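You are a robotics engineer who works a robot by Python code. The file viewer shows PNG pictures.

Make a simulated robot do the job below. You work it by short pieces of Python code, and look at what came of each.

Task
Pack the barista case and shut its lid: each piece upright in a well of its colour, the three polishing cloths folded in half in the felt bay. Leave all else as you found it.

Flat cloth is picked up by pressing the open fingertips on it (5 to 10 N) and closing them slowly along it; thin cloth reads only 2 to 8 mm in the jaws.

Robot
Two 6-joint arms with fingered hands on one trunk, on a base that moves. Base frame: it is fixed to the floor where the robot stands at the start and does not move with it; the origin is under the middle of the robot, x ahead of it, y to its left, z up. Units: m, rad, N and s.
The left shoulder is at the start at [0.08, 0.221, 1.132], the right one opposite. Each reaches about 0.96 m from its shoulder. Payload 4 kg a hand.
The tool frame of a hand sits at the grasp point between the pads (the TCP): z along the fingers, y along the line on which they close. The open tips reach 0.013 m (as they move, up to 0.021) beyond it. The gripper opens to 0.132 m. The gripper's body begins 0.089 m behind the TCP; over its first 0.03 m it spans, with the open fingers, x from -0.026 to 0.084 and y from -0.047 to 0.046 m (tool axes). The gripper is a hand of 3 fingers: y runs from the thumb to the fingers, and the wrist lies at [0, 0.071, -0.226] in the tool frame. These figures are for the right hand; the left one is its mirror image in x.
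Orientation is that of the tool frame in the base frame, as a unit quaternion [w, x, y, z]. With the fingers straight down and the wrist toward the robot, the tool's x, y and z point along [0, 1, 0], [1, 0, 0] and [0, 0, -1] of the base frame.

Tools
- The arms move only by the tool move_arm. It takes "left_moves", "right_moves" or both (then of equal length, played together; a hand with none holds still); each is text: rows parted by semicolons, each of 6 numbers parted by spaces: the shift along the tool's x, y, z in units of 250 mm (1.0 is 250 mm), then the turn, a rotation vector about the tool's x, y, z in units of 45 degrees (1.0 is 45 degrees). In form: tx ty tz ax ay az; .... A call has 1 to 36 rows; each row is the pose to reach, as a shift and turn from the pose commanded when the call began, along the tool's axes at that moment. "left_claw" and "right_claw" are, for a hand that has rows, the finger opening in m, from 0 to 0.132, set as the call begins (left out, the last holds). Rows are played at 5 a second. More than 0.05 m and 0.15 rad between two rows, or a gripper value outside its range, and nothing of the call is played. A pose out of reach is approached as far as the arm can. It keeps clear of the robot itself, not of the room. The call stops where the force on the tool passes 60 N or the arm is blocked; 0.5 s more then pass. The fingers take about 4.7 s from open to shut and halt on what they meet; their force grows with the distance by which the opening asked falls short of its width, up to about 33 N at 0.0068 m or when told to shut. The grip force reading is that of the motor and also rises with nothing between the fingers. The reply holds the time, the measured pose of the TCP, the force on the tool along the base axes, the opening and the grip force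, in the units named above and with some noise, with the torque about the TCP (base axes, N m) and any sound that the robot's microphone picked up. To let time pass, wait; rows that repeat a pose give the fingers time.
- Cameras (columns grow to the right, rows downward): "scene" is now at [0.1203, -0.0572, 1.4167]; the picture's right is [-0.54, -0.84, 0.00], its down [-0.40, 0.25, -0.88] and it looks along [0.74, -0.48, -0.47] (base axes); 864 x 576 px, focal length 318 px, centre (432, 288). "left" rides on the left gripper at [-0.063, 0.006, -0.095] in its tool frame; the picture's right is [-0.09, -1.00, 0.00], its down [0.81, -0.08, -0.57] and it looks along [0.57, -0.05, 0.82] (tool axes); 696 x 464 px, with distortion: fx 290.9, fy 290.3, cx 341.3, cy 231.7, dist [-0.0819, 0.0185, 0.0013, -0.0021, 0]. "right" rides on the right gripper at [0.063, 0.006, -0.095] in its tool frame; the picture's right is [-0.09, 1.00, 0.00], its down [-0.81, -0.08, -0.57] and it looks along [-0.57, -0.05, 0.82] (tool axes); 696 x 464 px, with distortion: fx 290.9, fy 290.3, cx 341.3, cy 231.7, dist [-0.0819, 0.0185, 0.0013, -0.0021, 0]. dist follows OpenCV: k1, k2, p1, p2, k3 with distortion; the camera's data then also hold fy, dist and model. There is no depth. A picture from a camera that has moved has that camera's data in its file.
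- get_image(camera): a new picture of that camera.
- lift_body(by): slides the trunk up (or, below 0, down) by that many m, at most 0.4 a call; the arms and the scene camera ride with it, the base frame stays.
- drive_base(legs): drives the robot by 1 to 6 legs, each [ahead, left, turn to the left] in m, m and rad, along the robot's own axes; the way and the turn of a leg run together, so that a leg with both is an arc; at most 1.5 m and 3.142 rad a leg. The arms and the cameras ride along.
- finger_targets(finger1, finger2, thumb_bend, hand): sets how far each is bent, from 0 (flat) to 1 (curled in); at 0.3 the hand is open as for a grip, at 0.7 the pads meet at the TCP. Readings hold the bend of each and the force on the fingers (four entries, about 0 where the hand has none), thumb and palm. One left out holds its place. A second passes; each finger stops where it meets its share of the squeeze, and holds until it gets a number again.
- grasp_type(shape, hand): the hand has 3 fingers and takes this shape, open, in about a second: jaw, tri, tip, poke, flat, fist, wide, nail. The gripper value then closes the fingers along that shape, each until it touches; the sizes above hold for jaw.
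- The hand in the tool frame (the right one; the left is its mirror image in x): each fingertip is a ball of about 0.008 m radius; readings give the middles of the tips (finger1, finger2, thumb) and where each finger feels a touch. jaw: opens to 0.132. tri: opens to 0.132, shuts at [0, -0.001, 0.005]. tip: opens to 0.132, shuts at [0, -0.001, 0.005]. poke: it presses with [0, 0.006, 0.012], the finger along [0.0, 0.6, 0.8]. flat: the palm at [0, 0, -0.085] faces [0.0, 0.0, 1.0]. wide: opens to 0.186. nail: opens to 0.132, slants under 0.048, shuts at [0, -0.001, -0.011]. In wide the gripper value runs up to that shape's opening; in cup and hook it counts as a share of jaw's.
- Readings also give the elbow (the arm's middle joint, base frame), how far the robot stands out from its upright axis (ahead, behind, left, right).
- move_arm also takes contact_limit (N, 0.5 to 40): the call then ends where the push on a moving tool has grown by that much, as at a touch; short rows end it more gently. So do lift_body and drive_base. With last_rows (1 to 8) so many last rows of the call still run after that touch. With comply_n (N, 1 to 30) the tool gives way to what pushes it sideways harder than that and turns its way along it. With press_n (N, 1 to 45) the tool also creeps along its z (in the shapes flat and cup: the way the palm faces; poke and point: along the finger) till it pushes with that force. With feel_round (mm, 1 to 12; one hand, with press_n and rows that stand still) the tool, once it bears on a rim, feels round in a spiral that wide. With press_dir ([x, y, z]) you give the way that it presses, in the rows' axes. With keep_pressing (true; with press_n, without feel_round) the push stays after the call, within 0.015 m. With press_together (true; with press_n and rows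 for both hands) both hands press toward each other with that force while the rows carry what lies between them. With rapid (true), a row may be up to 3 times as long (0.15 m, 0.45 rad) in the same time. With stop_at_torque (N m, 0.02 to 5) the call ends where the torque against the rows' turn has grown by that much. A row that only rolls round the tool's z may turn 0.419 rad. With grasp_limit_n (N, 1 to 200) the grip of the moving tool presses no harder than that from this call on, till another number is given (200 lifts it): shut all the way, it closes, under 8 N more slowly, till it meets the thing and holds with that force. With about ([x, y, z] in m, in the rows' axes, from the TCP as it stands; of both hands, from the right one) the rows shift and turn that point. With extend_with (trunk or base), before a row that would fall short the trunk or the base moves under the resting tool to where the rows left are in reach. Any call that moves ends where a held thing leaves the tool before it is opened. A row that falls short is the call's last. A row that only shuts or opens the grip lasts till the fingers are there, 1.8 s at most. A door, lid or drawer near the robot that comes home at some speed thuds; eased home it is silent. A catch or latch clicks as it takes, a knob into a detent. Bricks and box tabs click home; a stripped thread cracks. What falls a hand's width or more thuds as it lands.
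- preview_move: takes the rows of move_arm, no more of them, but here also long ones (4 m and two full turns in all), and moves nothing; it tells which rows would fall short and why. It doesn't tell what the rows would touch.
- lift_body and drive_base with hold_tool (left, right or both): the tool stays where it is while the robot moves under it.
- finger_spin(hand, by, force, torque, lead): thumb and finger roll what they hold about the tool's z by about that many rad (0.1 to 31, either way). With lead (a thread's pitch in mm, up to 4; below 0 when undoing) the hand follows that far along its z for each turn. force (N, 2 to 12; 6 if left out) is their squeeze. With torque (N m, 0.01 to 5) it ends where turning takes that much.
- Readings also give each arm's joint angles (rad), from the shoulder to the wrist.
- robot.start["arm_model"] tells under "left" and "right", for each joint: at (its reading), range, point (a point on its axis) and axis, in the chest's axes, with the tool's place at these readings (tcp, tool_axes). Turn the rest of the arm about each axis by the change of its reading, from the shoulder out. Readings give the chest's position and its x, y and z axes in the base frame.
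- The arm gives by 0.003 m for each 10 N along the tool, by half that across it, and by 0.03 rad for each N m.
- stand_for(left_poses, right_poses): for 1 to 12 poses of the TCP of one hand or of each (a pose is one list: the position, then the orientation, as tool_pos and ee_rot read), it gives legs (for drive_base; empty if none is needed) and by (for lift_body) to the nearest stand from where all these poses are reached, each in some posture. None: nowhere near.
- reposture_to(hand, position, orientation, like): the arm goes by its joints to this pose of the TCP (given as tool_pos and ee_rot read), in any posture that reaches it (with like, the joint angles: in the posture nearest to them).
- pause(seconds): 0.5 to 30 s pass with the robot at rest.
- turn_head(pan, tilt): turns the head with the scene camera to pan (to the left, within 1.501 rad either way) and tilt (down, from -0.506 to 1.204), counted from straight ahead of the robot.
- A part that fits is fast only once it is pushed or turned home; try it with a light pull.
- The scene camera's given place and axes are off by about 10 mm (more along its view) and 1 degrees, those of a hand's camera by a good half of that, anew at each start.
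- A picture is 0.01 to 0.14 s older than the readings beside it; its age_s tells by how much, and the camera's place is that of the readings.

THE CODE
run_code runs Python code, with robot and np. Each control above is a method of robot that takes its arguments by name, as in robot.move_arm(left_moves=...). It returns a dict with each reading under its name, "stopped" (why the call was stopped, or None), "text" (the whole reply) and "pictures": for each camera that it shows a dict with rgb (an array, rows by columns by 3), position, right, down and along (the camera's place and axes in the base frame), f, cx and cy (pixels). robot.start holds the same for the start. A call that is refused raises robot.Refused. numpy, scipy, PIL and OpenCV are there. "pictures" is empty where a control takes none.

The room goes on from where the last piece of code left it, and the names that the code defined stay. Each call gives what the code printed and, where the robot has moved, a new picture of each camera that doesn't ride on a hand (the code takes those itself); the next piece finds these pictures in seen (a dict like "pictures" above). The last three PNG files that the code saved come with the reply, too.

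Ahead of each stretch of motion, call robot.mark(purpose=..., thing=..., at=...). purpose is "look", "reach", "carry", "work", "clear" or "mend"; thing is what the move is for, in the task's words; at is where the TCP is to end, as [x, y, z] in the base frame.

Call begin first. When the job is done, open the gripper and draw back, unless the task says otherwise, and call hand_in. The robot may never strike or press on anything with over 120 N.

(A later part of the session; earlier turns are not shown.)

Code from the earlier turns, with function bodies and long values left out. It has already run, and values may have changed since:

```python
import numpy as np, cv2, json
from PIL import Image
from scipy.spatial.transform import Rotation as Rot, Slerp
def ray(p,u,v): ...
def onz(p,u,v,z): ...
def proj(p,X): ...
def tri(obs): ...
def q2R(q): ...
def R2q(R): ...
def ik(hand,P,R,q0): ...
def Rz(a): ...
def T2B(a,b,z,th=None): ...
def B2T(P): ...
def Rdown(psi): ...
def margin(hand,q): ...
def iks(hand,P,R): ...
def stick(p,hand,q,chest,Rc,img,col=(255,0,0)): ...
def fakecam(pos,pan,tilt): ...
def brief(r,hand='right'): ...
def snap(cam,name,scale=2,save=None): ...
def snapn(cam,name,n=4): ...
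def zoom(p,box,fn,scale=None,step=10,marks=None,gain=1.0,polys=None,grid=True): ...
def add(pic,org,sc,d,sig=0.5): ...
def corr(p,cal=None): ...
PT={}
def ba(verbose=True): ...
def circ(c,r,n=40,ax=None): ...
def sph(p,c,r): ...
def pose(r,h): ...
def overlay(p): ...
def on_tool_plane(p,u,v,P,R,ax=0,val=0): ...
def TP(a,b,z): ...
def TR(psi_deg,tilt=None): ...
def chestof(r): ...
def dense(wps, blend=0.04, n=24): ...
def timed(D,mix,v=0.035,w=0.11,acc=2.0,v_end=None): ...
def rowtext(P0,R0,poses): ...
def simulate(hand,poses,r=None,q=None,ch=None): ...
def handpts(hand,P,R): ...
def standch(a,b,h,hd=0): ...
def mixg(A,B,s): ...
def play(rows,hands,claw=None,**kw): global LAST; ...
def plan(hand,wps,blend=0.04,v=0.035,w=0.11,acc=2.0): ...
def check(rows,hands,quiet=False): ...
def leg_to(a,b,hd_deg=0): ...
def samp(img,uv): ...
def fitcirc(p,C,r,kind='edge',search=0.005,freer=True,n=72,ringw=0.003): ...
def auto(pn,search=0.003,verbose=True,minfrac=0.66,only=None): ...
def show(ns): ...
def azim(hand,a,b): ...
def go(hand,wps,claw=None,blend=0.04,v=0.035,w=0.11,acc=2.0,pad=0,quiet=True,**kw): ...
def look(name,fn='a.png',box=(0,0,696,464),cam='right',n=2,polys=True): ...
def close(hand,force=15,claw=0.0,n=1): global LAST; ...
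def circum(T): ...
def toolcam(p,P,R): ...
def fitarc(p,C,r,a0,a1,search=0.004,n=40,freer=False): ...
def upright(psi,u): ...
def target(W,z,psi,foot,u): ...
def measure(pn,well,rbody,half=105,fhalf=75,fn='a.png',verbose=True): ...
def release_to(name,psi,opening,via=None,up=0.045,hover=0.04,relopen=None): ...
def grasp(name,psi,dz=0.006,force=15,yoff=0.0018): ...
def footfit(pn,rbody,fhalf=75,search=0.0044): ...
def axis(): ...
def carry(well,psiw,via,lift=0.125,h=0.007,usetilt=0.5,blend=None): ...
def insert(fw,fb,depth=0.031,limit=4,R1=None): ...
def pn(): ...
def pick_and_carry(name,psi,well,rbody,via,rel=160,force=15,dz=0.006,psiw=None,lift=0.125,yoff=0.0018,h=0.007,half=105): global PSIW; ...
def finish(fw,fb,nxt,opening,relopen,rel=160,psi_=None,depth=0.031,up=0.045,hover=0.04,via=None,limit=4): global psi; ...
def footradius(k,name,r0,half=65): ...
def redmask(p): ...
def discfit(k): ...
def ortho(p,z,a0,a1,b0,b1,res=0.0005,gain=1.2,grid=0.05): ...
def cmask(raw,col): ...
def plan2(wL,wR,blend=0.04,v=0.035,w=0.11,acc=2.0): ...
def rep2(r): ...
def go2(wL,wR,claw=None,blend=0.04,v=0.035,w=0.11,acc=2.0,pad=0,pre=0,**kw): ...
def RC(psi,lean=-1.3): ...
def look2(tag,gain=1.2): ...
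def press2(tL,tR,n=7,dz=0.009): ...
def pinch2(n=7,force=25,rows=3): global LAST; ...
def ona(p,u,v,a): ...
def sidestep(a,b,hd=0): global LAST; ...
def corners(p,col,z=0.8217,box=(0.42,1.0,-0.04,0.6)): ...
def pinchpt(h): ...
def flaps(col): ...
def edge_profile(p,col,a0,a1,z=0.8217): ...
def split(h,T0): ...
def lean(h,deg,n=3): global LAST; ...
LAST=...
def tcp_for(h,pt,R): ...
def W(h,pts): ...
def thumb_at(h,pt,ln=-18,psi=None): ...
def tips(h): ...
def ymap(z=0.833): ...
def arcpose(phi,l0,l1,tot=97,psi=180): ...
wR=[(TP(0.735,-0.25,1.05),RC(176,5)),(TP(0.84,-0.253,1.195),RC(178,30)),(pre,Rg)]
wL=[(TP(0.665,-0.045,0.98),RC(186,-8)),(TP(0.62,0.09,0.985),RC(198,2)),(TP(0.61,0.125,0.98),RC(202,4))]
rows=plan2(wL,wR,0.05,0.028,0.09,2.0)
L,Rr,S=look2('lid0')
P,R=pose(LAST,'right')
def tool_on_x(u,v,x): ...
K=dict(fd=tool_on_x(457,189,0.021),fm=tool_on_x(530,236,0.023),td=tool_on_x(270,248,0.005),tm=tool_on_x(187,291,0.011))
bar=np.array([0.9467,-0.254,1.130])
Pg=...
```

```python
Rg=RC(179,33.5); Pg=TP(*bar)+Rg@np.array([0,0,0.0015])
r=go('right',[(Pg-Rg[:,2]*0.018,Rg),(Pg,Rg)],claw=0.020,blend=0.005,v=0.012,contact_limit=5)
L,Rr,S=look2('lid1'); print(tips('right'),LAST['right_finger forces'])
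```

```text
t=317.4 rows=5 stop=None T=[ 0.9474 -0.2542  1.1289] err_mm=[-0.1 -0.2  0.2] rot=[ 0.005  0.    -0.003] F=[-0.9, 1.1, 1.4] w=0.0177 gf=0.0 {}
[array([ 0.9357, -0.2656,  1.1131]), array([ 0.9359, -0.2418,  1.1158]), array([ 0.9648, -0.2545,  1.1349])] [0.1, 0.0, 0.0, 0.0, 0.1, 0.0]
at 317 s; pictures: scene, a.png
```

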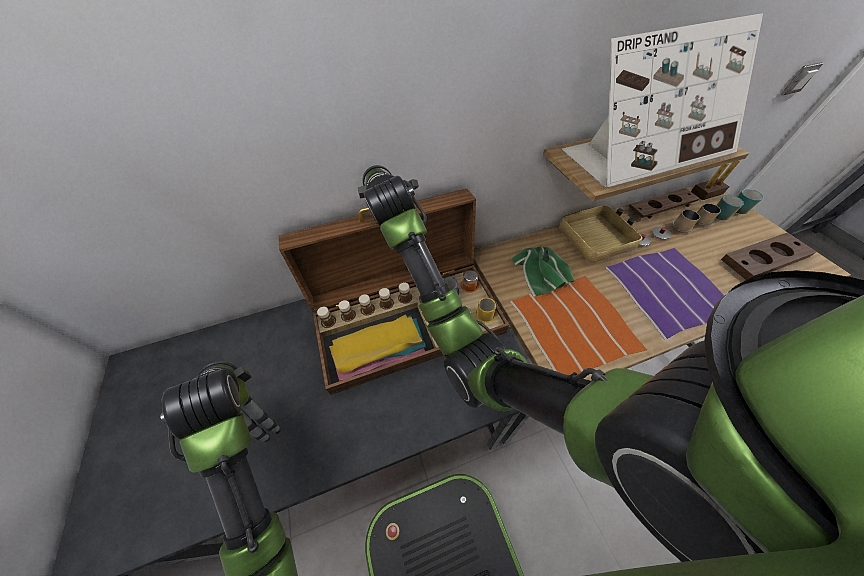

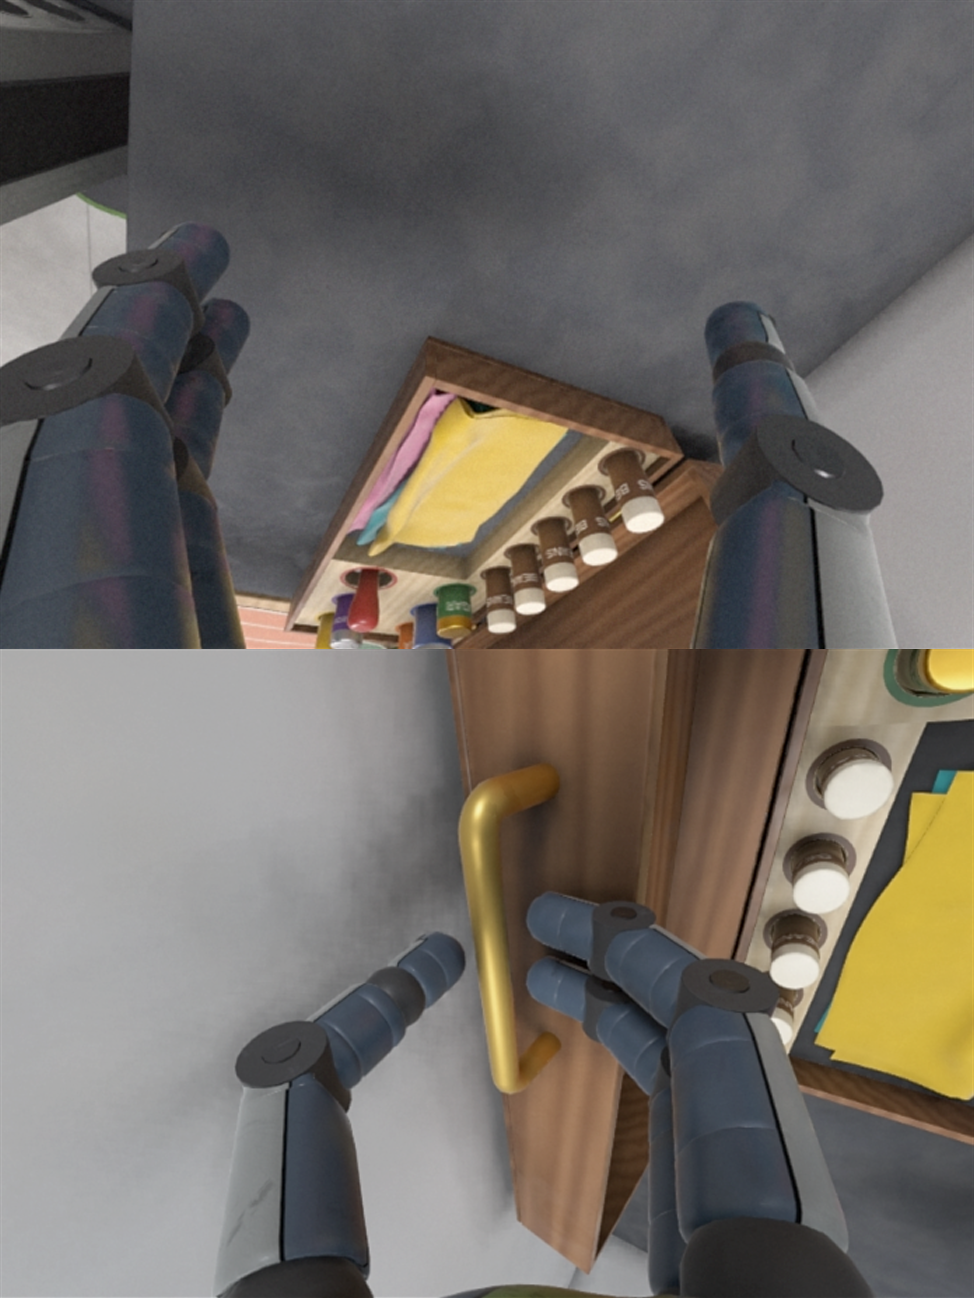

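```python
r=close('right',14)
HG=np.array([0.8815,0.869]); rad=np.hypot(bar[0]-HG[0],bar[2]-HG[1]); th0=np.arctan2(bar[2]-HG[1],bar[0]-HG[0]); print(rad,np.degrees(th0))
def lidpose(phi,dr=0,dh=(0,0),l0=33.5,l1=52,tot=97):
    th=th0+np.radians(phi); R=RC(179,l0+(l1-l0)*phi/tot); rr=rad+dr
    return (TP(HG[0]+dh[0]+rr*np.cos(th),bar[1],HG[1]+dh[1]+rr*np.sin(th))+R@np.array([0,0,0.0015]),R)
robot.mark(purpose='work',thing='lid of the barista case',at=list(map(float,lidpose(97)[0])))
phis=[1,3,6,9.5,13,16.5,20,23.5,27,30,32,33]
rows=[[lidpose(p)] for p in phis]; print(check(rows,['right'],False))
r=play(rows,['right'],comply_n=6); rep2(r); print(B2T(pose(r,'right')[0]-lidpose(33)[0]).round(4),r['right_fingertips'],r['right_ft_torque'])
L,Rr,S=look2('lid2')
```

```text
close t 318.6 None w 0.0 gf 13.8 ff [3.9, 0.0, 0.0, 0.0, 7.3, 0.0] F [0.8, 0.4, 1.6] tips [[0.0119, 0.005, 0.0028], [-0.0121, 0.0056, 0.004], [-0.0003, -0.0028, 0.0011]]
0.2690205196634635 75.97408754161052
right rows 12 ikerr 0.0 margin 0.088 qend [-0.31  0.11  2.21 -0.4  -0.98 -2.85]
True
t 321.7 stop None {}
  left [0.6106 0.1255 0.9799] F [1.2, 0.8, 0.5] w 0.1312 gf 0.0 ff [0.0, 0.0, 0.0, 0.1, 0.0, 0.1] q [ 0.05 -0.18  2.36 -0.23 -1.45 -2.87]
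  right [ 0.7968 -0.2548  1.1101] F [0.3, 0.4, 2.2] w 0.0 gf 3.1 ff [0.0, 0.0, 0.0, 0.1, 0.1, 0.0] q [-0.31  0.1   2.19 -0.4  -0.94 -2.85]
[ 0.0018 -0.0008 -0.0122] [[0.0117, 0.0038, 0.0039], [-0.0125, 0.0043, 0.0044], [0.0, -0.0018, 0.0023]] [0.02, 0.19, -0.06]
at 322 s; pictures: scene, a.png
```

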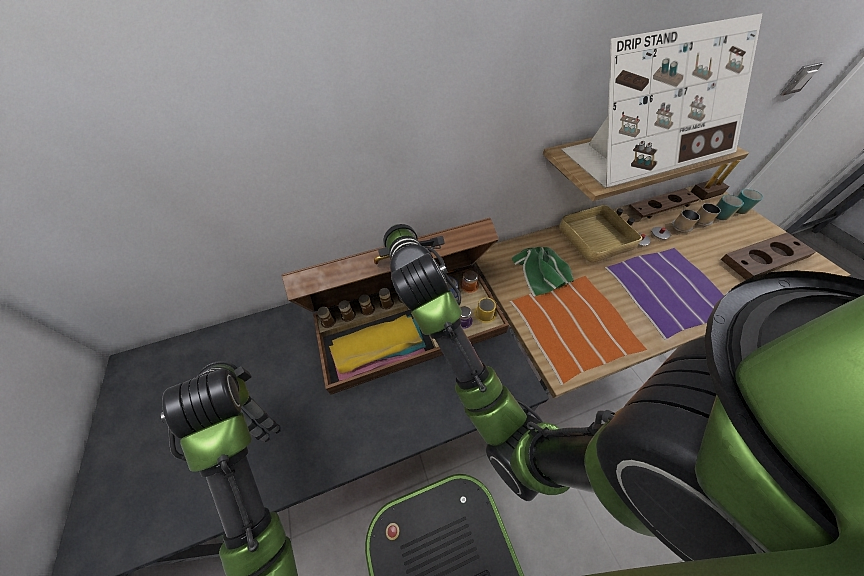

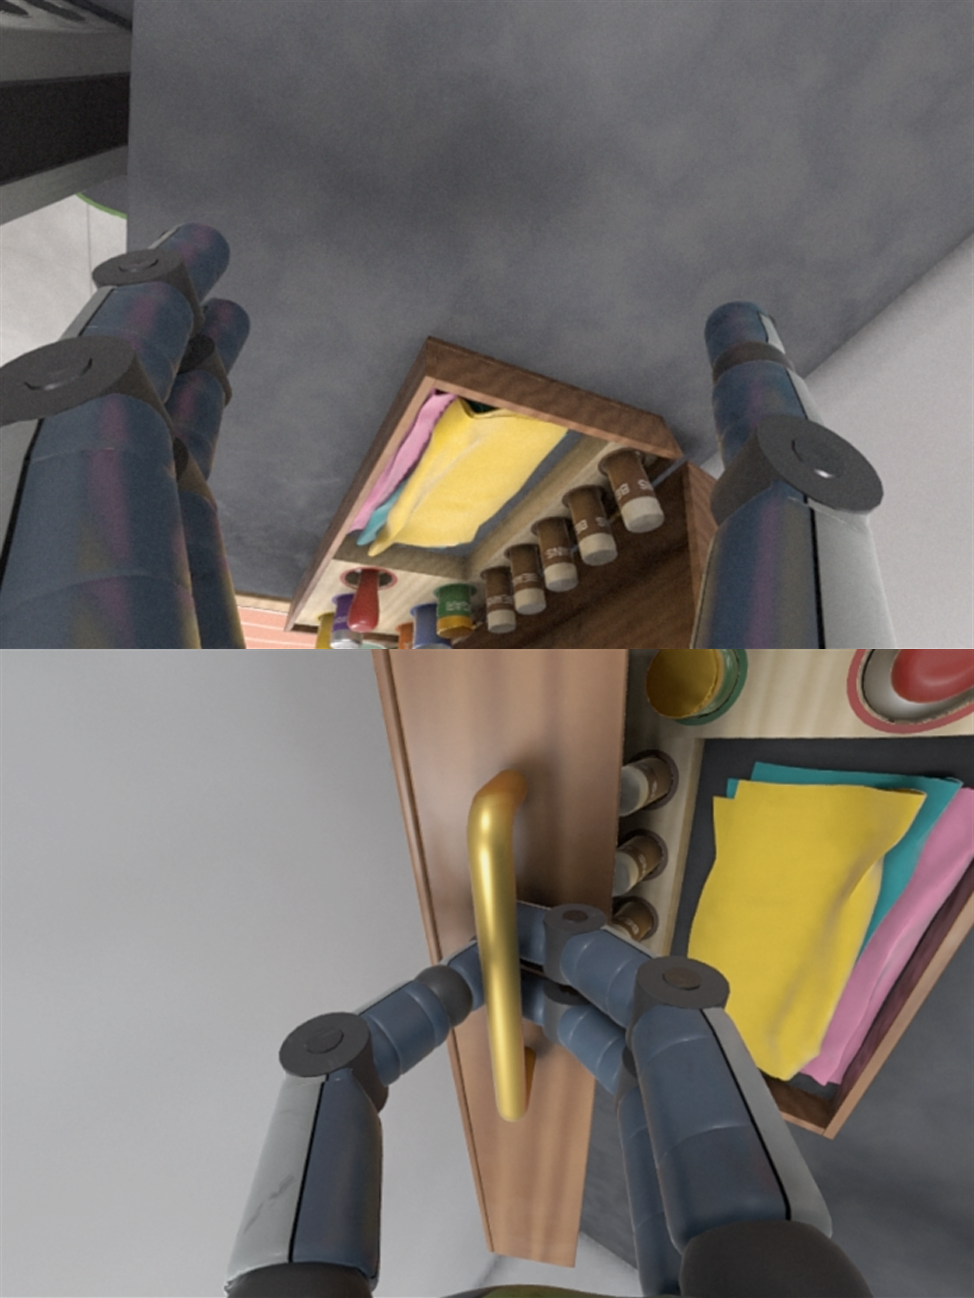

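```python
def barfix(uvR,uvL):
    out=[]
    for uv,b in ((uvR,-0.3025),(uvL,-0.2055)):
        o,d=ray(Rr,*uv); o=B2T(o); d=B2T(d); t=(b-o[1])/d[1]; X=o+t*d
        # also on the cylinder round the hinge
        ts=np.linspace(0.05,0.25,2000); Xs=o+ts[:,None]*d; i=np.abs(np.hypot(Xs[:,0]-HG[0],Xs[:,2]-HG[1])-rad).argmin()
        out.append(Xs[i]); print(X.round(4),Xs[i].round(4))
    c=np.mean(out,0); P,R=pose(LAST,'right'); phi=np.degrees(np.arctan2(c[2]-HG[1],c[0]-HG[0])%(2*np.pi)-th0)
    print('bar',c.round(4),'phi',round(phi,1),'in tool',(R.T@(TP(*c)-P)).round(4)); return phi
phi=barfix((491/1.4,(818-649)/1.4),(512/1.4,(1107-649)/1.4))
P,R=pose(LAST,'right'); print(np.degrees(Rot.from_matrix(RC(179,0).T@R).as_rotvec()).round(1), LAST['text'][:0])
print([l for l in LAST['text'].split('\n') if 'right' in l or 'sound' in l or 'heard' in l])
```

```text
[ 0.7877 -0.3025  1.1165] [ 0.7848 -0.3036  1.12  ]
[ 0.7863 -0.2055  1.1185] [ 0.7849 -0.2082  1.1201]
bar [ 0.7849 -0.2559  1.1201] phi 35.1 in tool [ 0.0013  0.0027 -0.0153]
[39.9  0.3 -0.5] 
['right_tool_pos: [0.6924, -0.4694, 1.1101]', 'right_ee_rot: [0.2, -0.56, 0.755, -0.276]', 'right_wrist_force: [0.3, 0.4, 2.2]', 'right_ft_torque: [0.02, 0.19, -0.06]', 'right_grip_width: 0.0', 'right_grip_force: 3.1', 'right_shape: jaw', 'right_bend: [0.72, 0.72, 0.73]', 'right_finger forces: [0.0, 0.0, 0.0, 0.1, 0.1, 0.0]', 'right_fingertips: [[0.0117, 0.0038, 0.0039], [-0.0125, 0.0043, 0.0044], [0.0, -0.0018, 0.0023]]', 'right_joint angles: [-0.311, 0.096, 0.0, 2.192, -0.4, -0.942, -2.847]', 'right_elbow: [0.218, -0.417, 1.042]', "right joints allow a turn about the tool's z of: [1.745, 0.0]"]
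at 322 s; pictures: none, as the robot has not moved
```

```python
def lidpose(phi,off=(0,0.0015,-0.012),dr=0,l0=33.5,l1=52,tot=97):
    th=th0+np.radians(phi); R=RC(179,l0+(l1-l0)*phi/tot); rr=rad+dr
    return (TP(HG[0]+rr*np.cos(th),bar[1],HG[1]+rr*np.sin(th))-R@np.array(off),R)
phis=[36.5,39,42.5,46.5,50.5,54.5,58.5,62.5,66.5,70.5,74.5,78,81,83.5,85.5,86.5]
rows=[[lidpose(p)] for p in phis]; print(check(rows,['right'],False))
r=play(rows,['right'],comply_n=8); rep2(r); print(B2T(pose(r,'right')[0]-lidpose(86.5)[0]).round(4),r['right_fingertips'],r['right_ft_torque'])
L,Rr,S=look2('lid3')
```

```text
right rows 16 ikerr 0.0 margin 0.18 qend [-0.6  -0.51  2.1  -1.54 -0.62 -1.6 ]
True
t 325.5 stop None {}
  left [0.6108 0.1252 0.9799] F [1.2, 0.9, 0.5] w 0.1312 gf 0.1 ff [0.1, 0.1, 0.0, 0.0, 0.0, 0.1] q [ 0.05 -0.17  2.35 -0.23 -1.45 -2.87]
  right [ 0.636  -0.2536  0.9422] F [1.3, 0.0, -1.3] w 0.0 gf 2.9 ff [2.3, 2.4, 0.0, 0.1, 0.0, 0.1] q [-0.61 -0.5   2.09 -1.55 -0.64 -1.6 ]
[ 0.0008  0.0006 -0.0012] [[0.012, 0.0061, 0.005], [-0.0129, 0.006, 0.0059], [0.0001, -0.0038, 0.0017]] [-0.04, 0.05, -0.09]
at 325 s; pictures: scene, a.png
```

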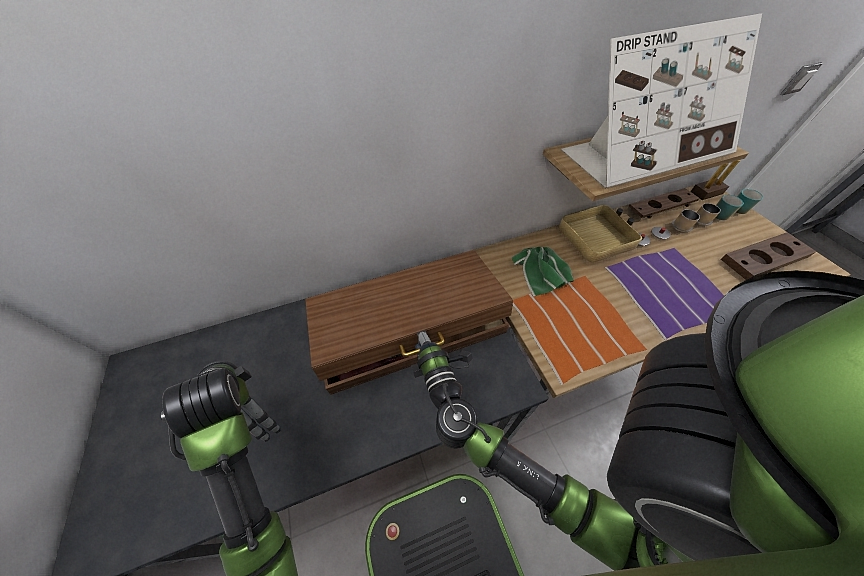

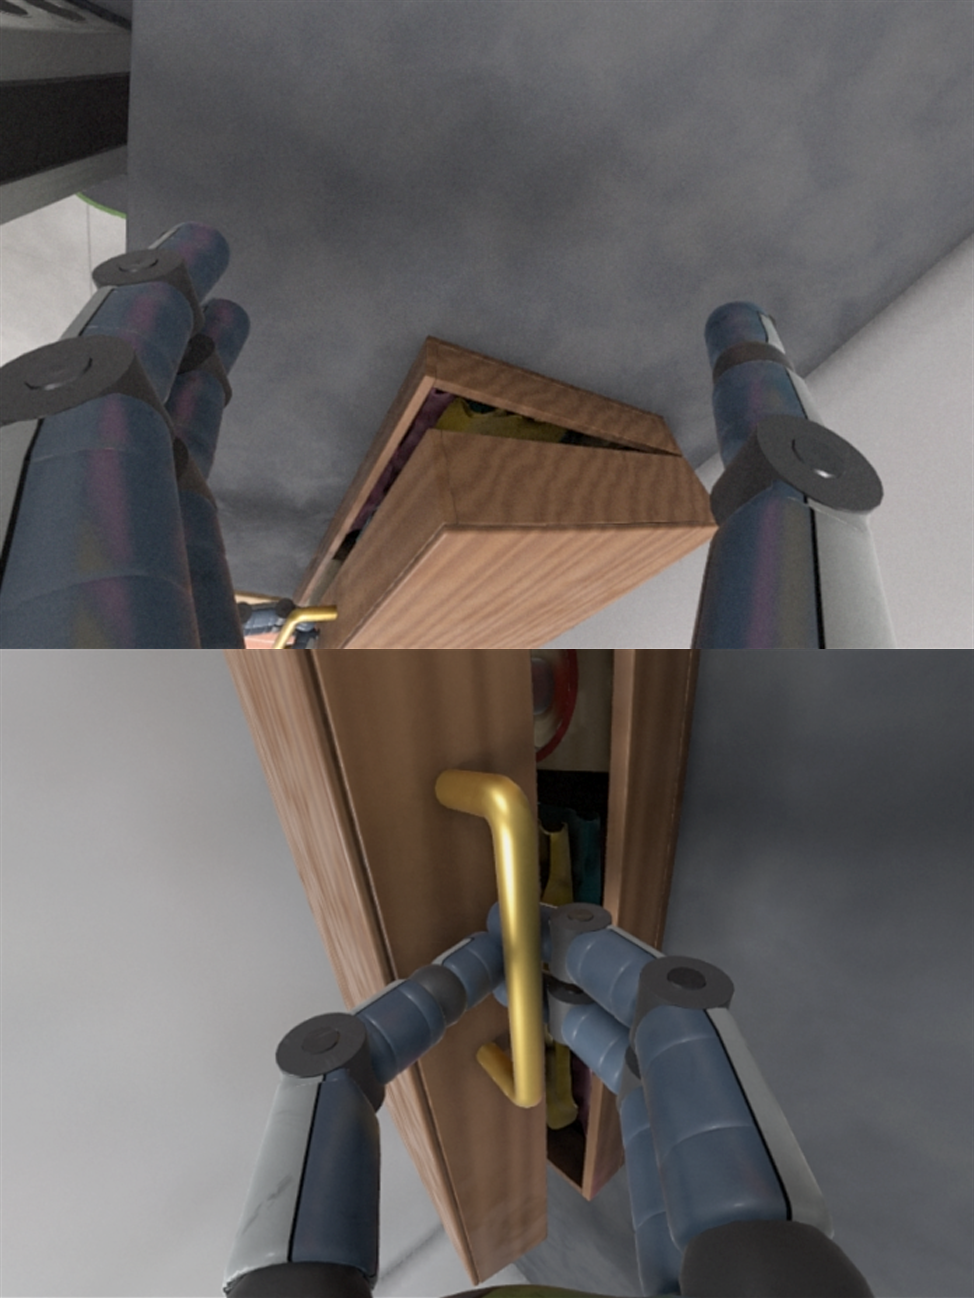

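```python
phis=[88,90,92,93.5,95,96,97,98,99,100,100.7]
rows=[[lidpose(p)] for p in phis]; print(check(rows,['right'],False))
r=play(rows,['right'],contact_limit=9); rep2(r); print(r['right_fingertips'],r['right_ft_torque'])
print([l for l in r['text'].split('\n') if not l.startswith(('left','right'))])
L,Rr,S=look2('lid4')
```

```text
right rows 11 ikerr 0.0 margin 0.491 qend [-0.65 -0.5   1.87 -1.88 -0.71 -1.2 ]
True
t 328.9 stop None {}
  left [0.6105 0.1254 0.9798] F [1.1, 0.7, 0.5] w 0.1312 gf 0.0 ff [0.0, 0.0, 0.1, 0.0, 0.1, 0.1] q [ 0.05 -0.18  2.35 -0.23 -1.45 -2.87]
  right [ 0.6246 -0.2535  0.8816] F [3.2, -1.0, 6.6] w 0.0 gf 3.7 ff [0.1, 0.0, 0.0, 0.0, 5.1, 0.0] q [-0.65 -0.5   1.88 -1.88 -0.71 -1.21]
[[0.0119, 0.0031, 0.0035], [-0.0124, 0.0029, 0.0035], [0.0003, -0.0055, 0.0029]] [0.08, 0.19, 0.02]
['t: 328.9', 'trunk travel left (down, up): [-0.664, 0.176]', 'robot x, y, heading: [0.128, -0.1866, -0.283]', 'stands out: [0.52, 0.29, 0.35, 0.38]', 'chest position: [0.1308, -0.1849, 1.4119]', 'chest axes: [[0.9599, -0.2802, -0.001], [0.2802, 0.9599, -0.0002], [0.001, -0.0001, 1.0]]', 'head pan, tilt: [-0.353, 0.92]']
at 329 s; pictures: scene, a.png
```

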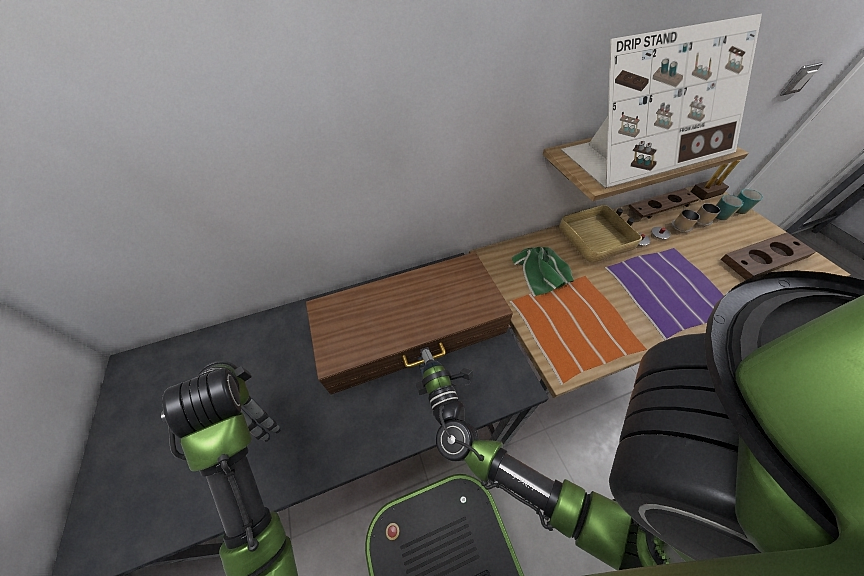

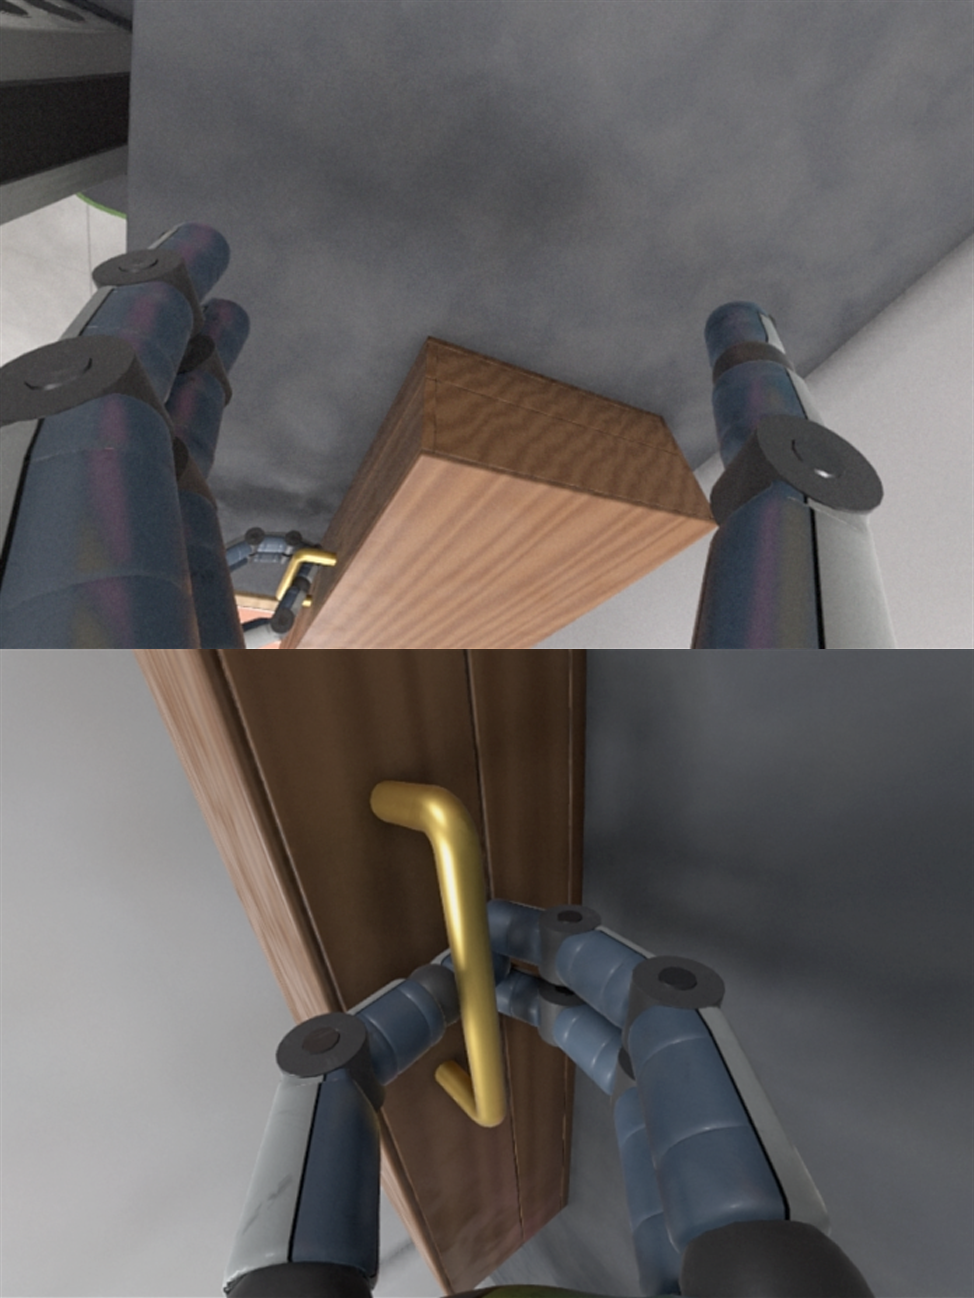

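```python
P,R=pose(LAST,'right')
def shift(y,z): return (P+R@np.array([0,y,z]),R)
robot.mark(purpose='clear',thing='lid of the barista case',at=list(map(float,TP(0.575,-0.27,0.99))))
rows=[[shift(y,z)] for y,z in [(-0.0015,-0.002),(-0.0025,-0.004),(-0.003,-0.007),(-0.004,-0.010),(-0.004,-0.014),(-0.004,-0.021),(-0.004,-0.030),(-0.004,-0.042)]]
print(check(rows,['right'],False))
r=play(rows,['right'],claw=0.020,contact_limit=8); rep2(r); print(r['right_fingertips'])
print([l for l in r['text'].split('\n') if not l.startswith(('left','right'))][:3])
L,Rr,S=look2('lid5')
for tgt in [(TP(0.58,-0.27,1.0),RC(176,15)),(TP(0.60,-0.27,1.03),RC(174,5)),(TP(0.57,-0.26,0.97),RC(178,20))]:
    rows=plan('right',[tgt],0.03,0.03,0.11,2.0); check(rows,['right'],False) if isinstance(rows[0],list) else None
```

```text
right rows 8 ikerr 0.0 margin 0.561 qend [-0.77 -0.58  2.   -1.78 -0.8  -1.31]
True
t 332.1 stop None {}
  left [0.6099 0.1253 0.9799] F [1.3, 0.9, 0.5] w 0.1312 gf 0.1 ff [0.0, 0.1, 0.0, 0.0, 0.0, 0.0] q [ 0.05 -0.18  2.36 -0.23 -1.45 -2.87]
  right [ 0.5915 -0.2534  0.9083] F [-1.0, 0.2, 2.5] w 0.018 gf 0.1 ff [0.0, 0.0, 0.1, 0.1, 0.1, 0.0] q [-0.78 -0.58  2.   -1.78 -0.82 -1.31]
[[0.0114, 0.0192, 0.0055], [-0.0118, 0.0173, 0.0062], [0.0, -0.0187, 0.0044]]
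['t: 332.1', 'trunk travel left (down, up): [-0.664, 0.176]', 'robot x, y, heading: [0.128, -0.1866, -0.283]']
right rows 8 ikerr 0.0 margin 0.088 qend [-0.47 -0.33  2.48 -0.45 -1.29 -2.68]
right rows 10 ikerr 0.0 margin 0.116 qend [-0.37 -0.09  2.44 -0.33 -1.62 -2.81]
right rows 7 ikerr 0.0 margin 0.141 qend [-0.55 -0.45  2.42 -0.58 -1.09 -2.52]
at 332 s; pictures: scene, a.png
```

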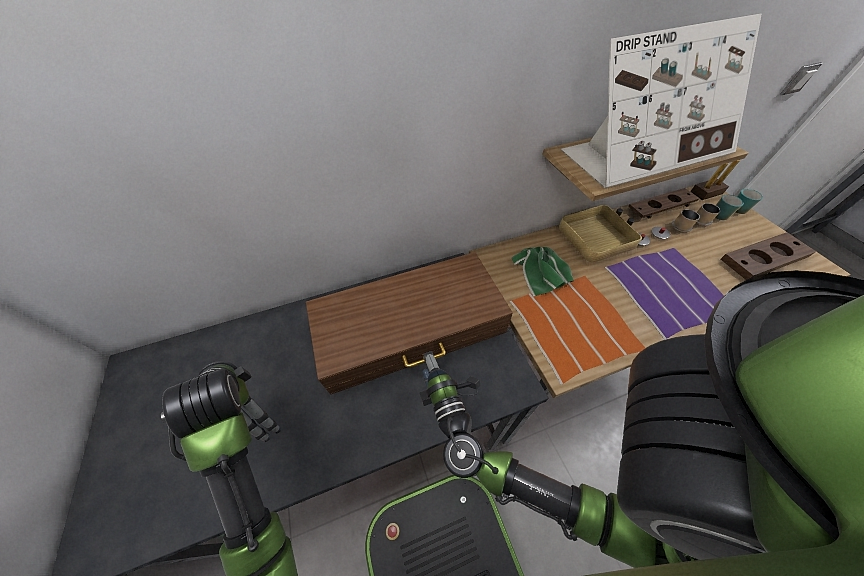

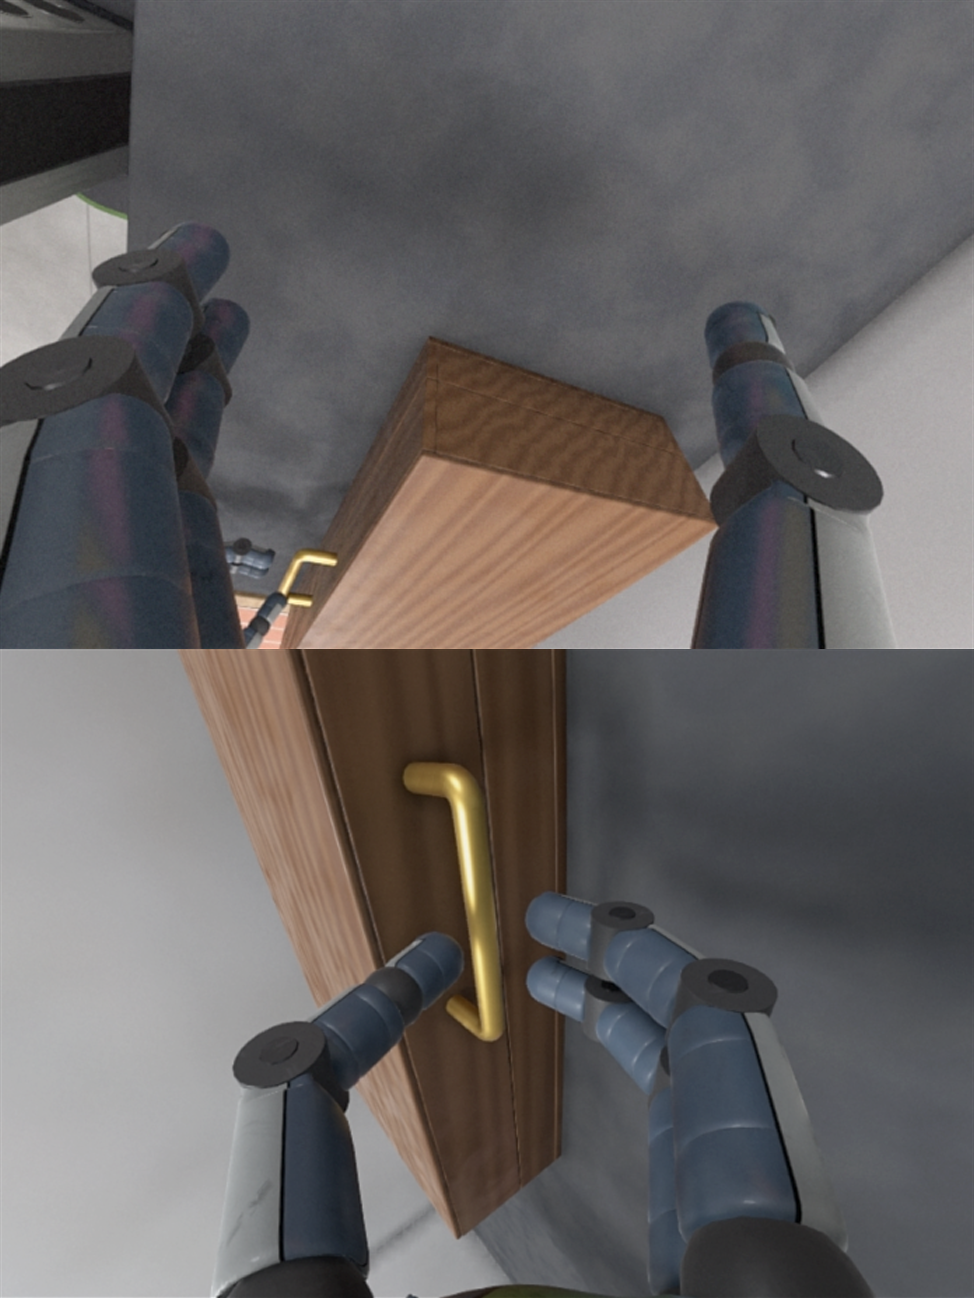

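```python
robot.mark(purpose='clear',thing='barista case',at=list(map(float,TP(0.46,-0.27,1.02))))
go('right',[(TP(0.578,-0.26,0.96),RC(178,38)),(TP(0.585,-0.27,1.02),RC(176,14))],claw=0.085,blend=0.03,v=0.022,w=0.08)
LAST=robot.drive_base(legs=[[-0.13,0,0]]); rep2(LAST)
L,Rr,S=look2('end')
zoom(S,(250,170,560,400),'b.png',scale=4,grid=False,gain=1.2)
print(list(robot.start['pictures'].keys()))
Image.fromarray(np.vstack([robot.start['pictures']['scene']['rgb'],S['rgb']]).astype(np.uint8)).save('c.png')
```

```text
t=334.7 rows=11 stop=None T=[ 0.585  -0.269   1.0205] err_mm=[0.  1.  0.5] rot=[-0.004  0.003  0.003] F=[-0.4, 0.1, 0.7] w=0.0836 gf=0.2 {}
t 336.9 stop None {}
  left [0.4773 0.1248 0.9793] F [0.8, 1.1, 0.9] w 0.1312 gf 0.0 ff [0.0, 0.0, 0.1, 0.1, 0.0, 0.1] q [ 0.05 -0.18  2.35 -0.23 -1.45 -2.87]
  right [ 0.4518 -0.2697  1.0202] F [-0.3, 0.7, 0.2] w 0.0836 gf 0.1 ff [0.0, 0.0, 0.1, 0.0, 0.1, 0.0] q [-0.46 -0.27  2.51 -0.43 -1.39 -2.74]
['scene', 'right', 'left']
at 337 s; pictures: scene, a.png, b.png, c.png
```

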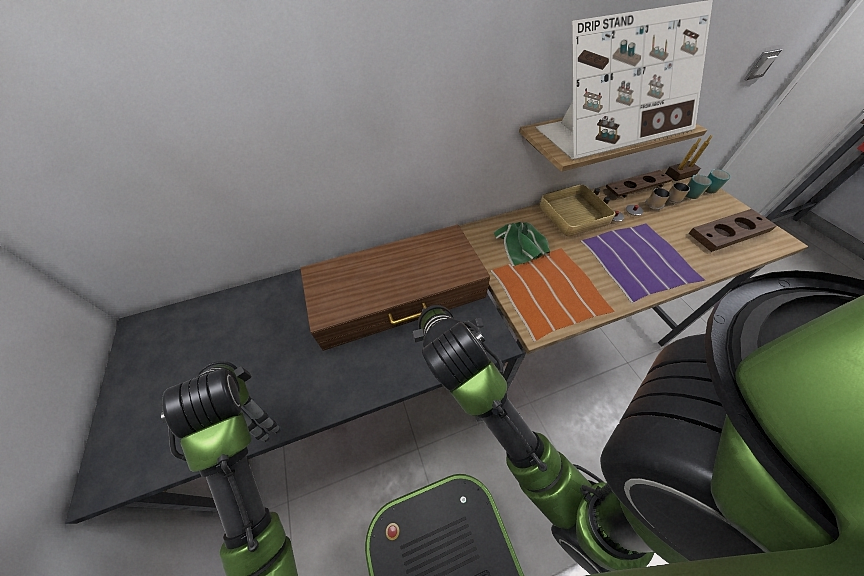

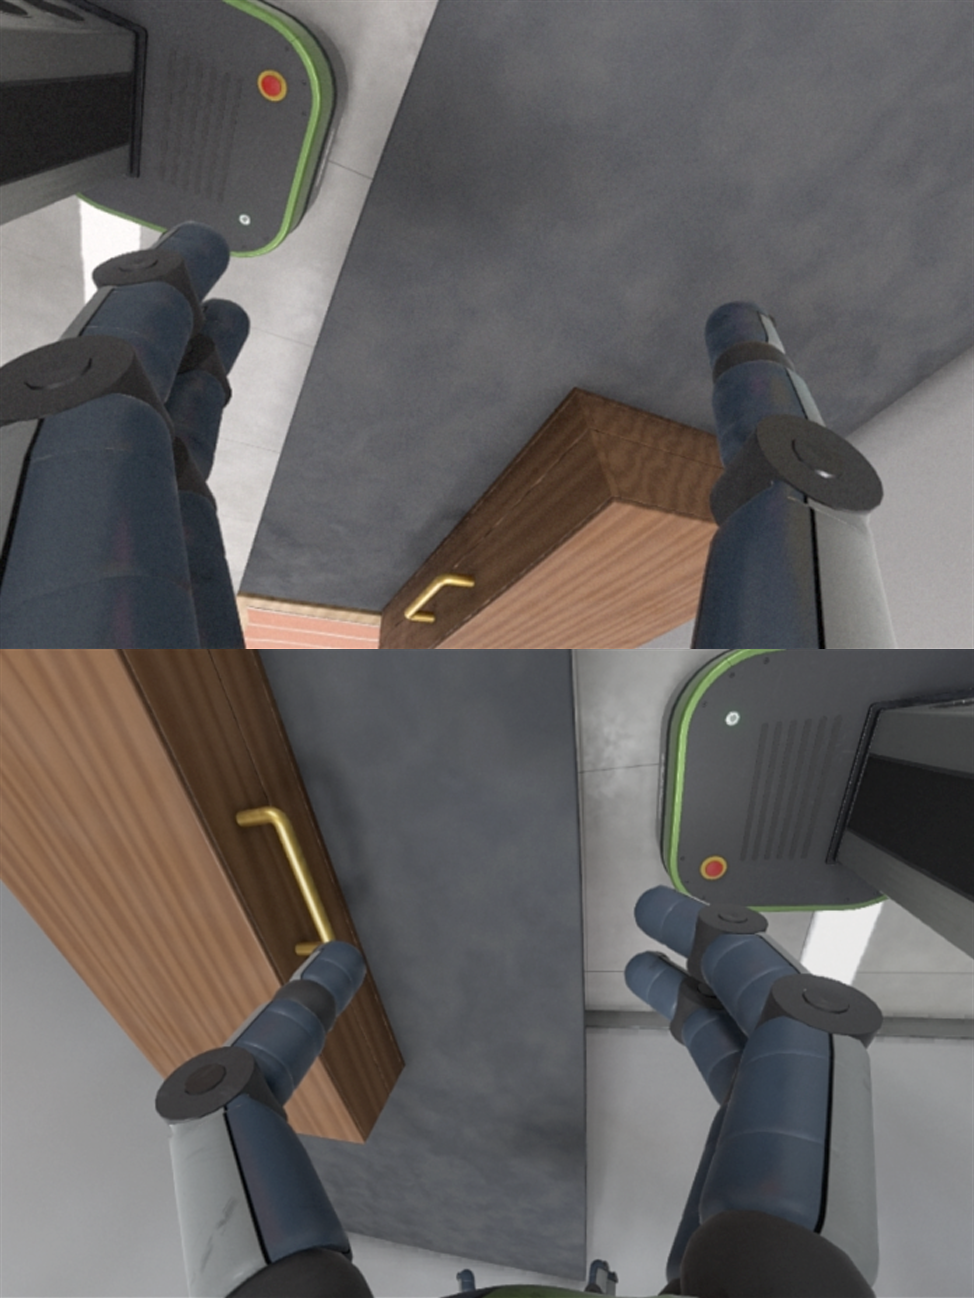

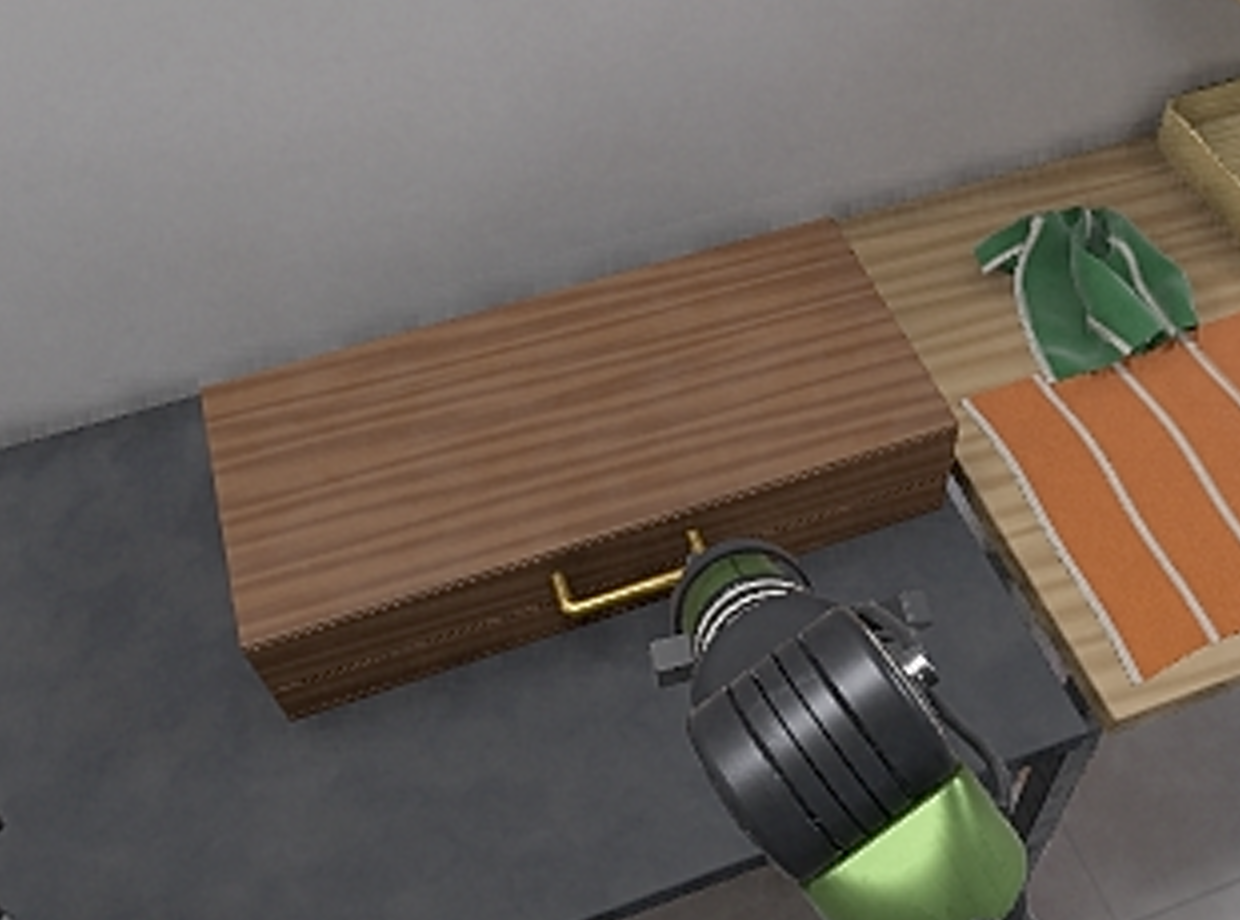

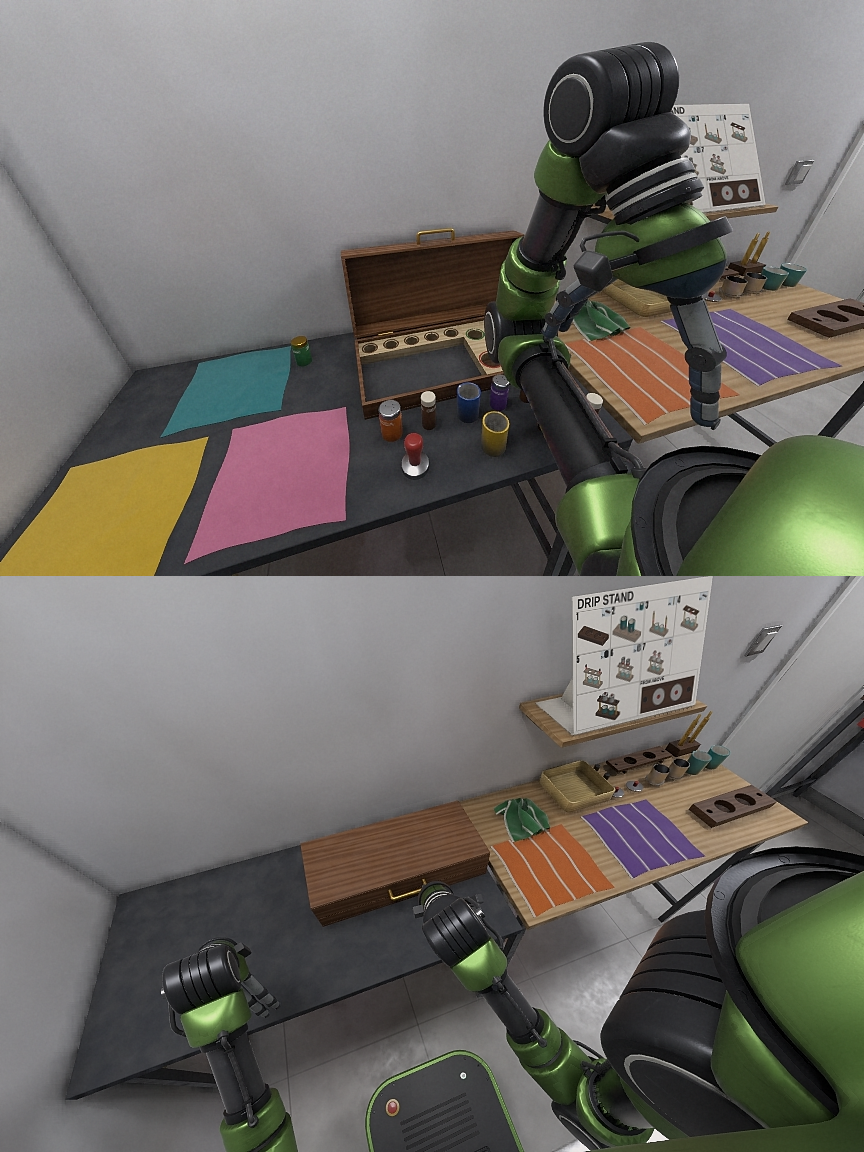

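Request:
hand_in()

```text
Handed in.
```

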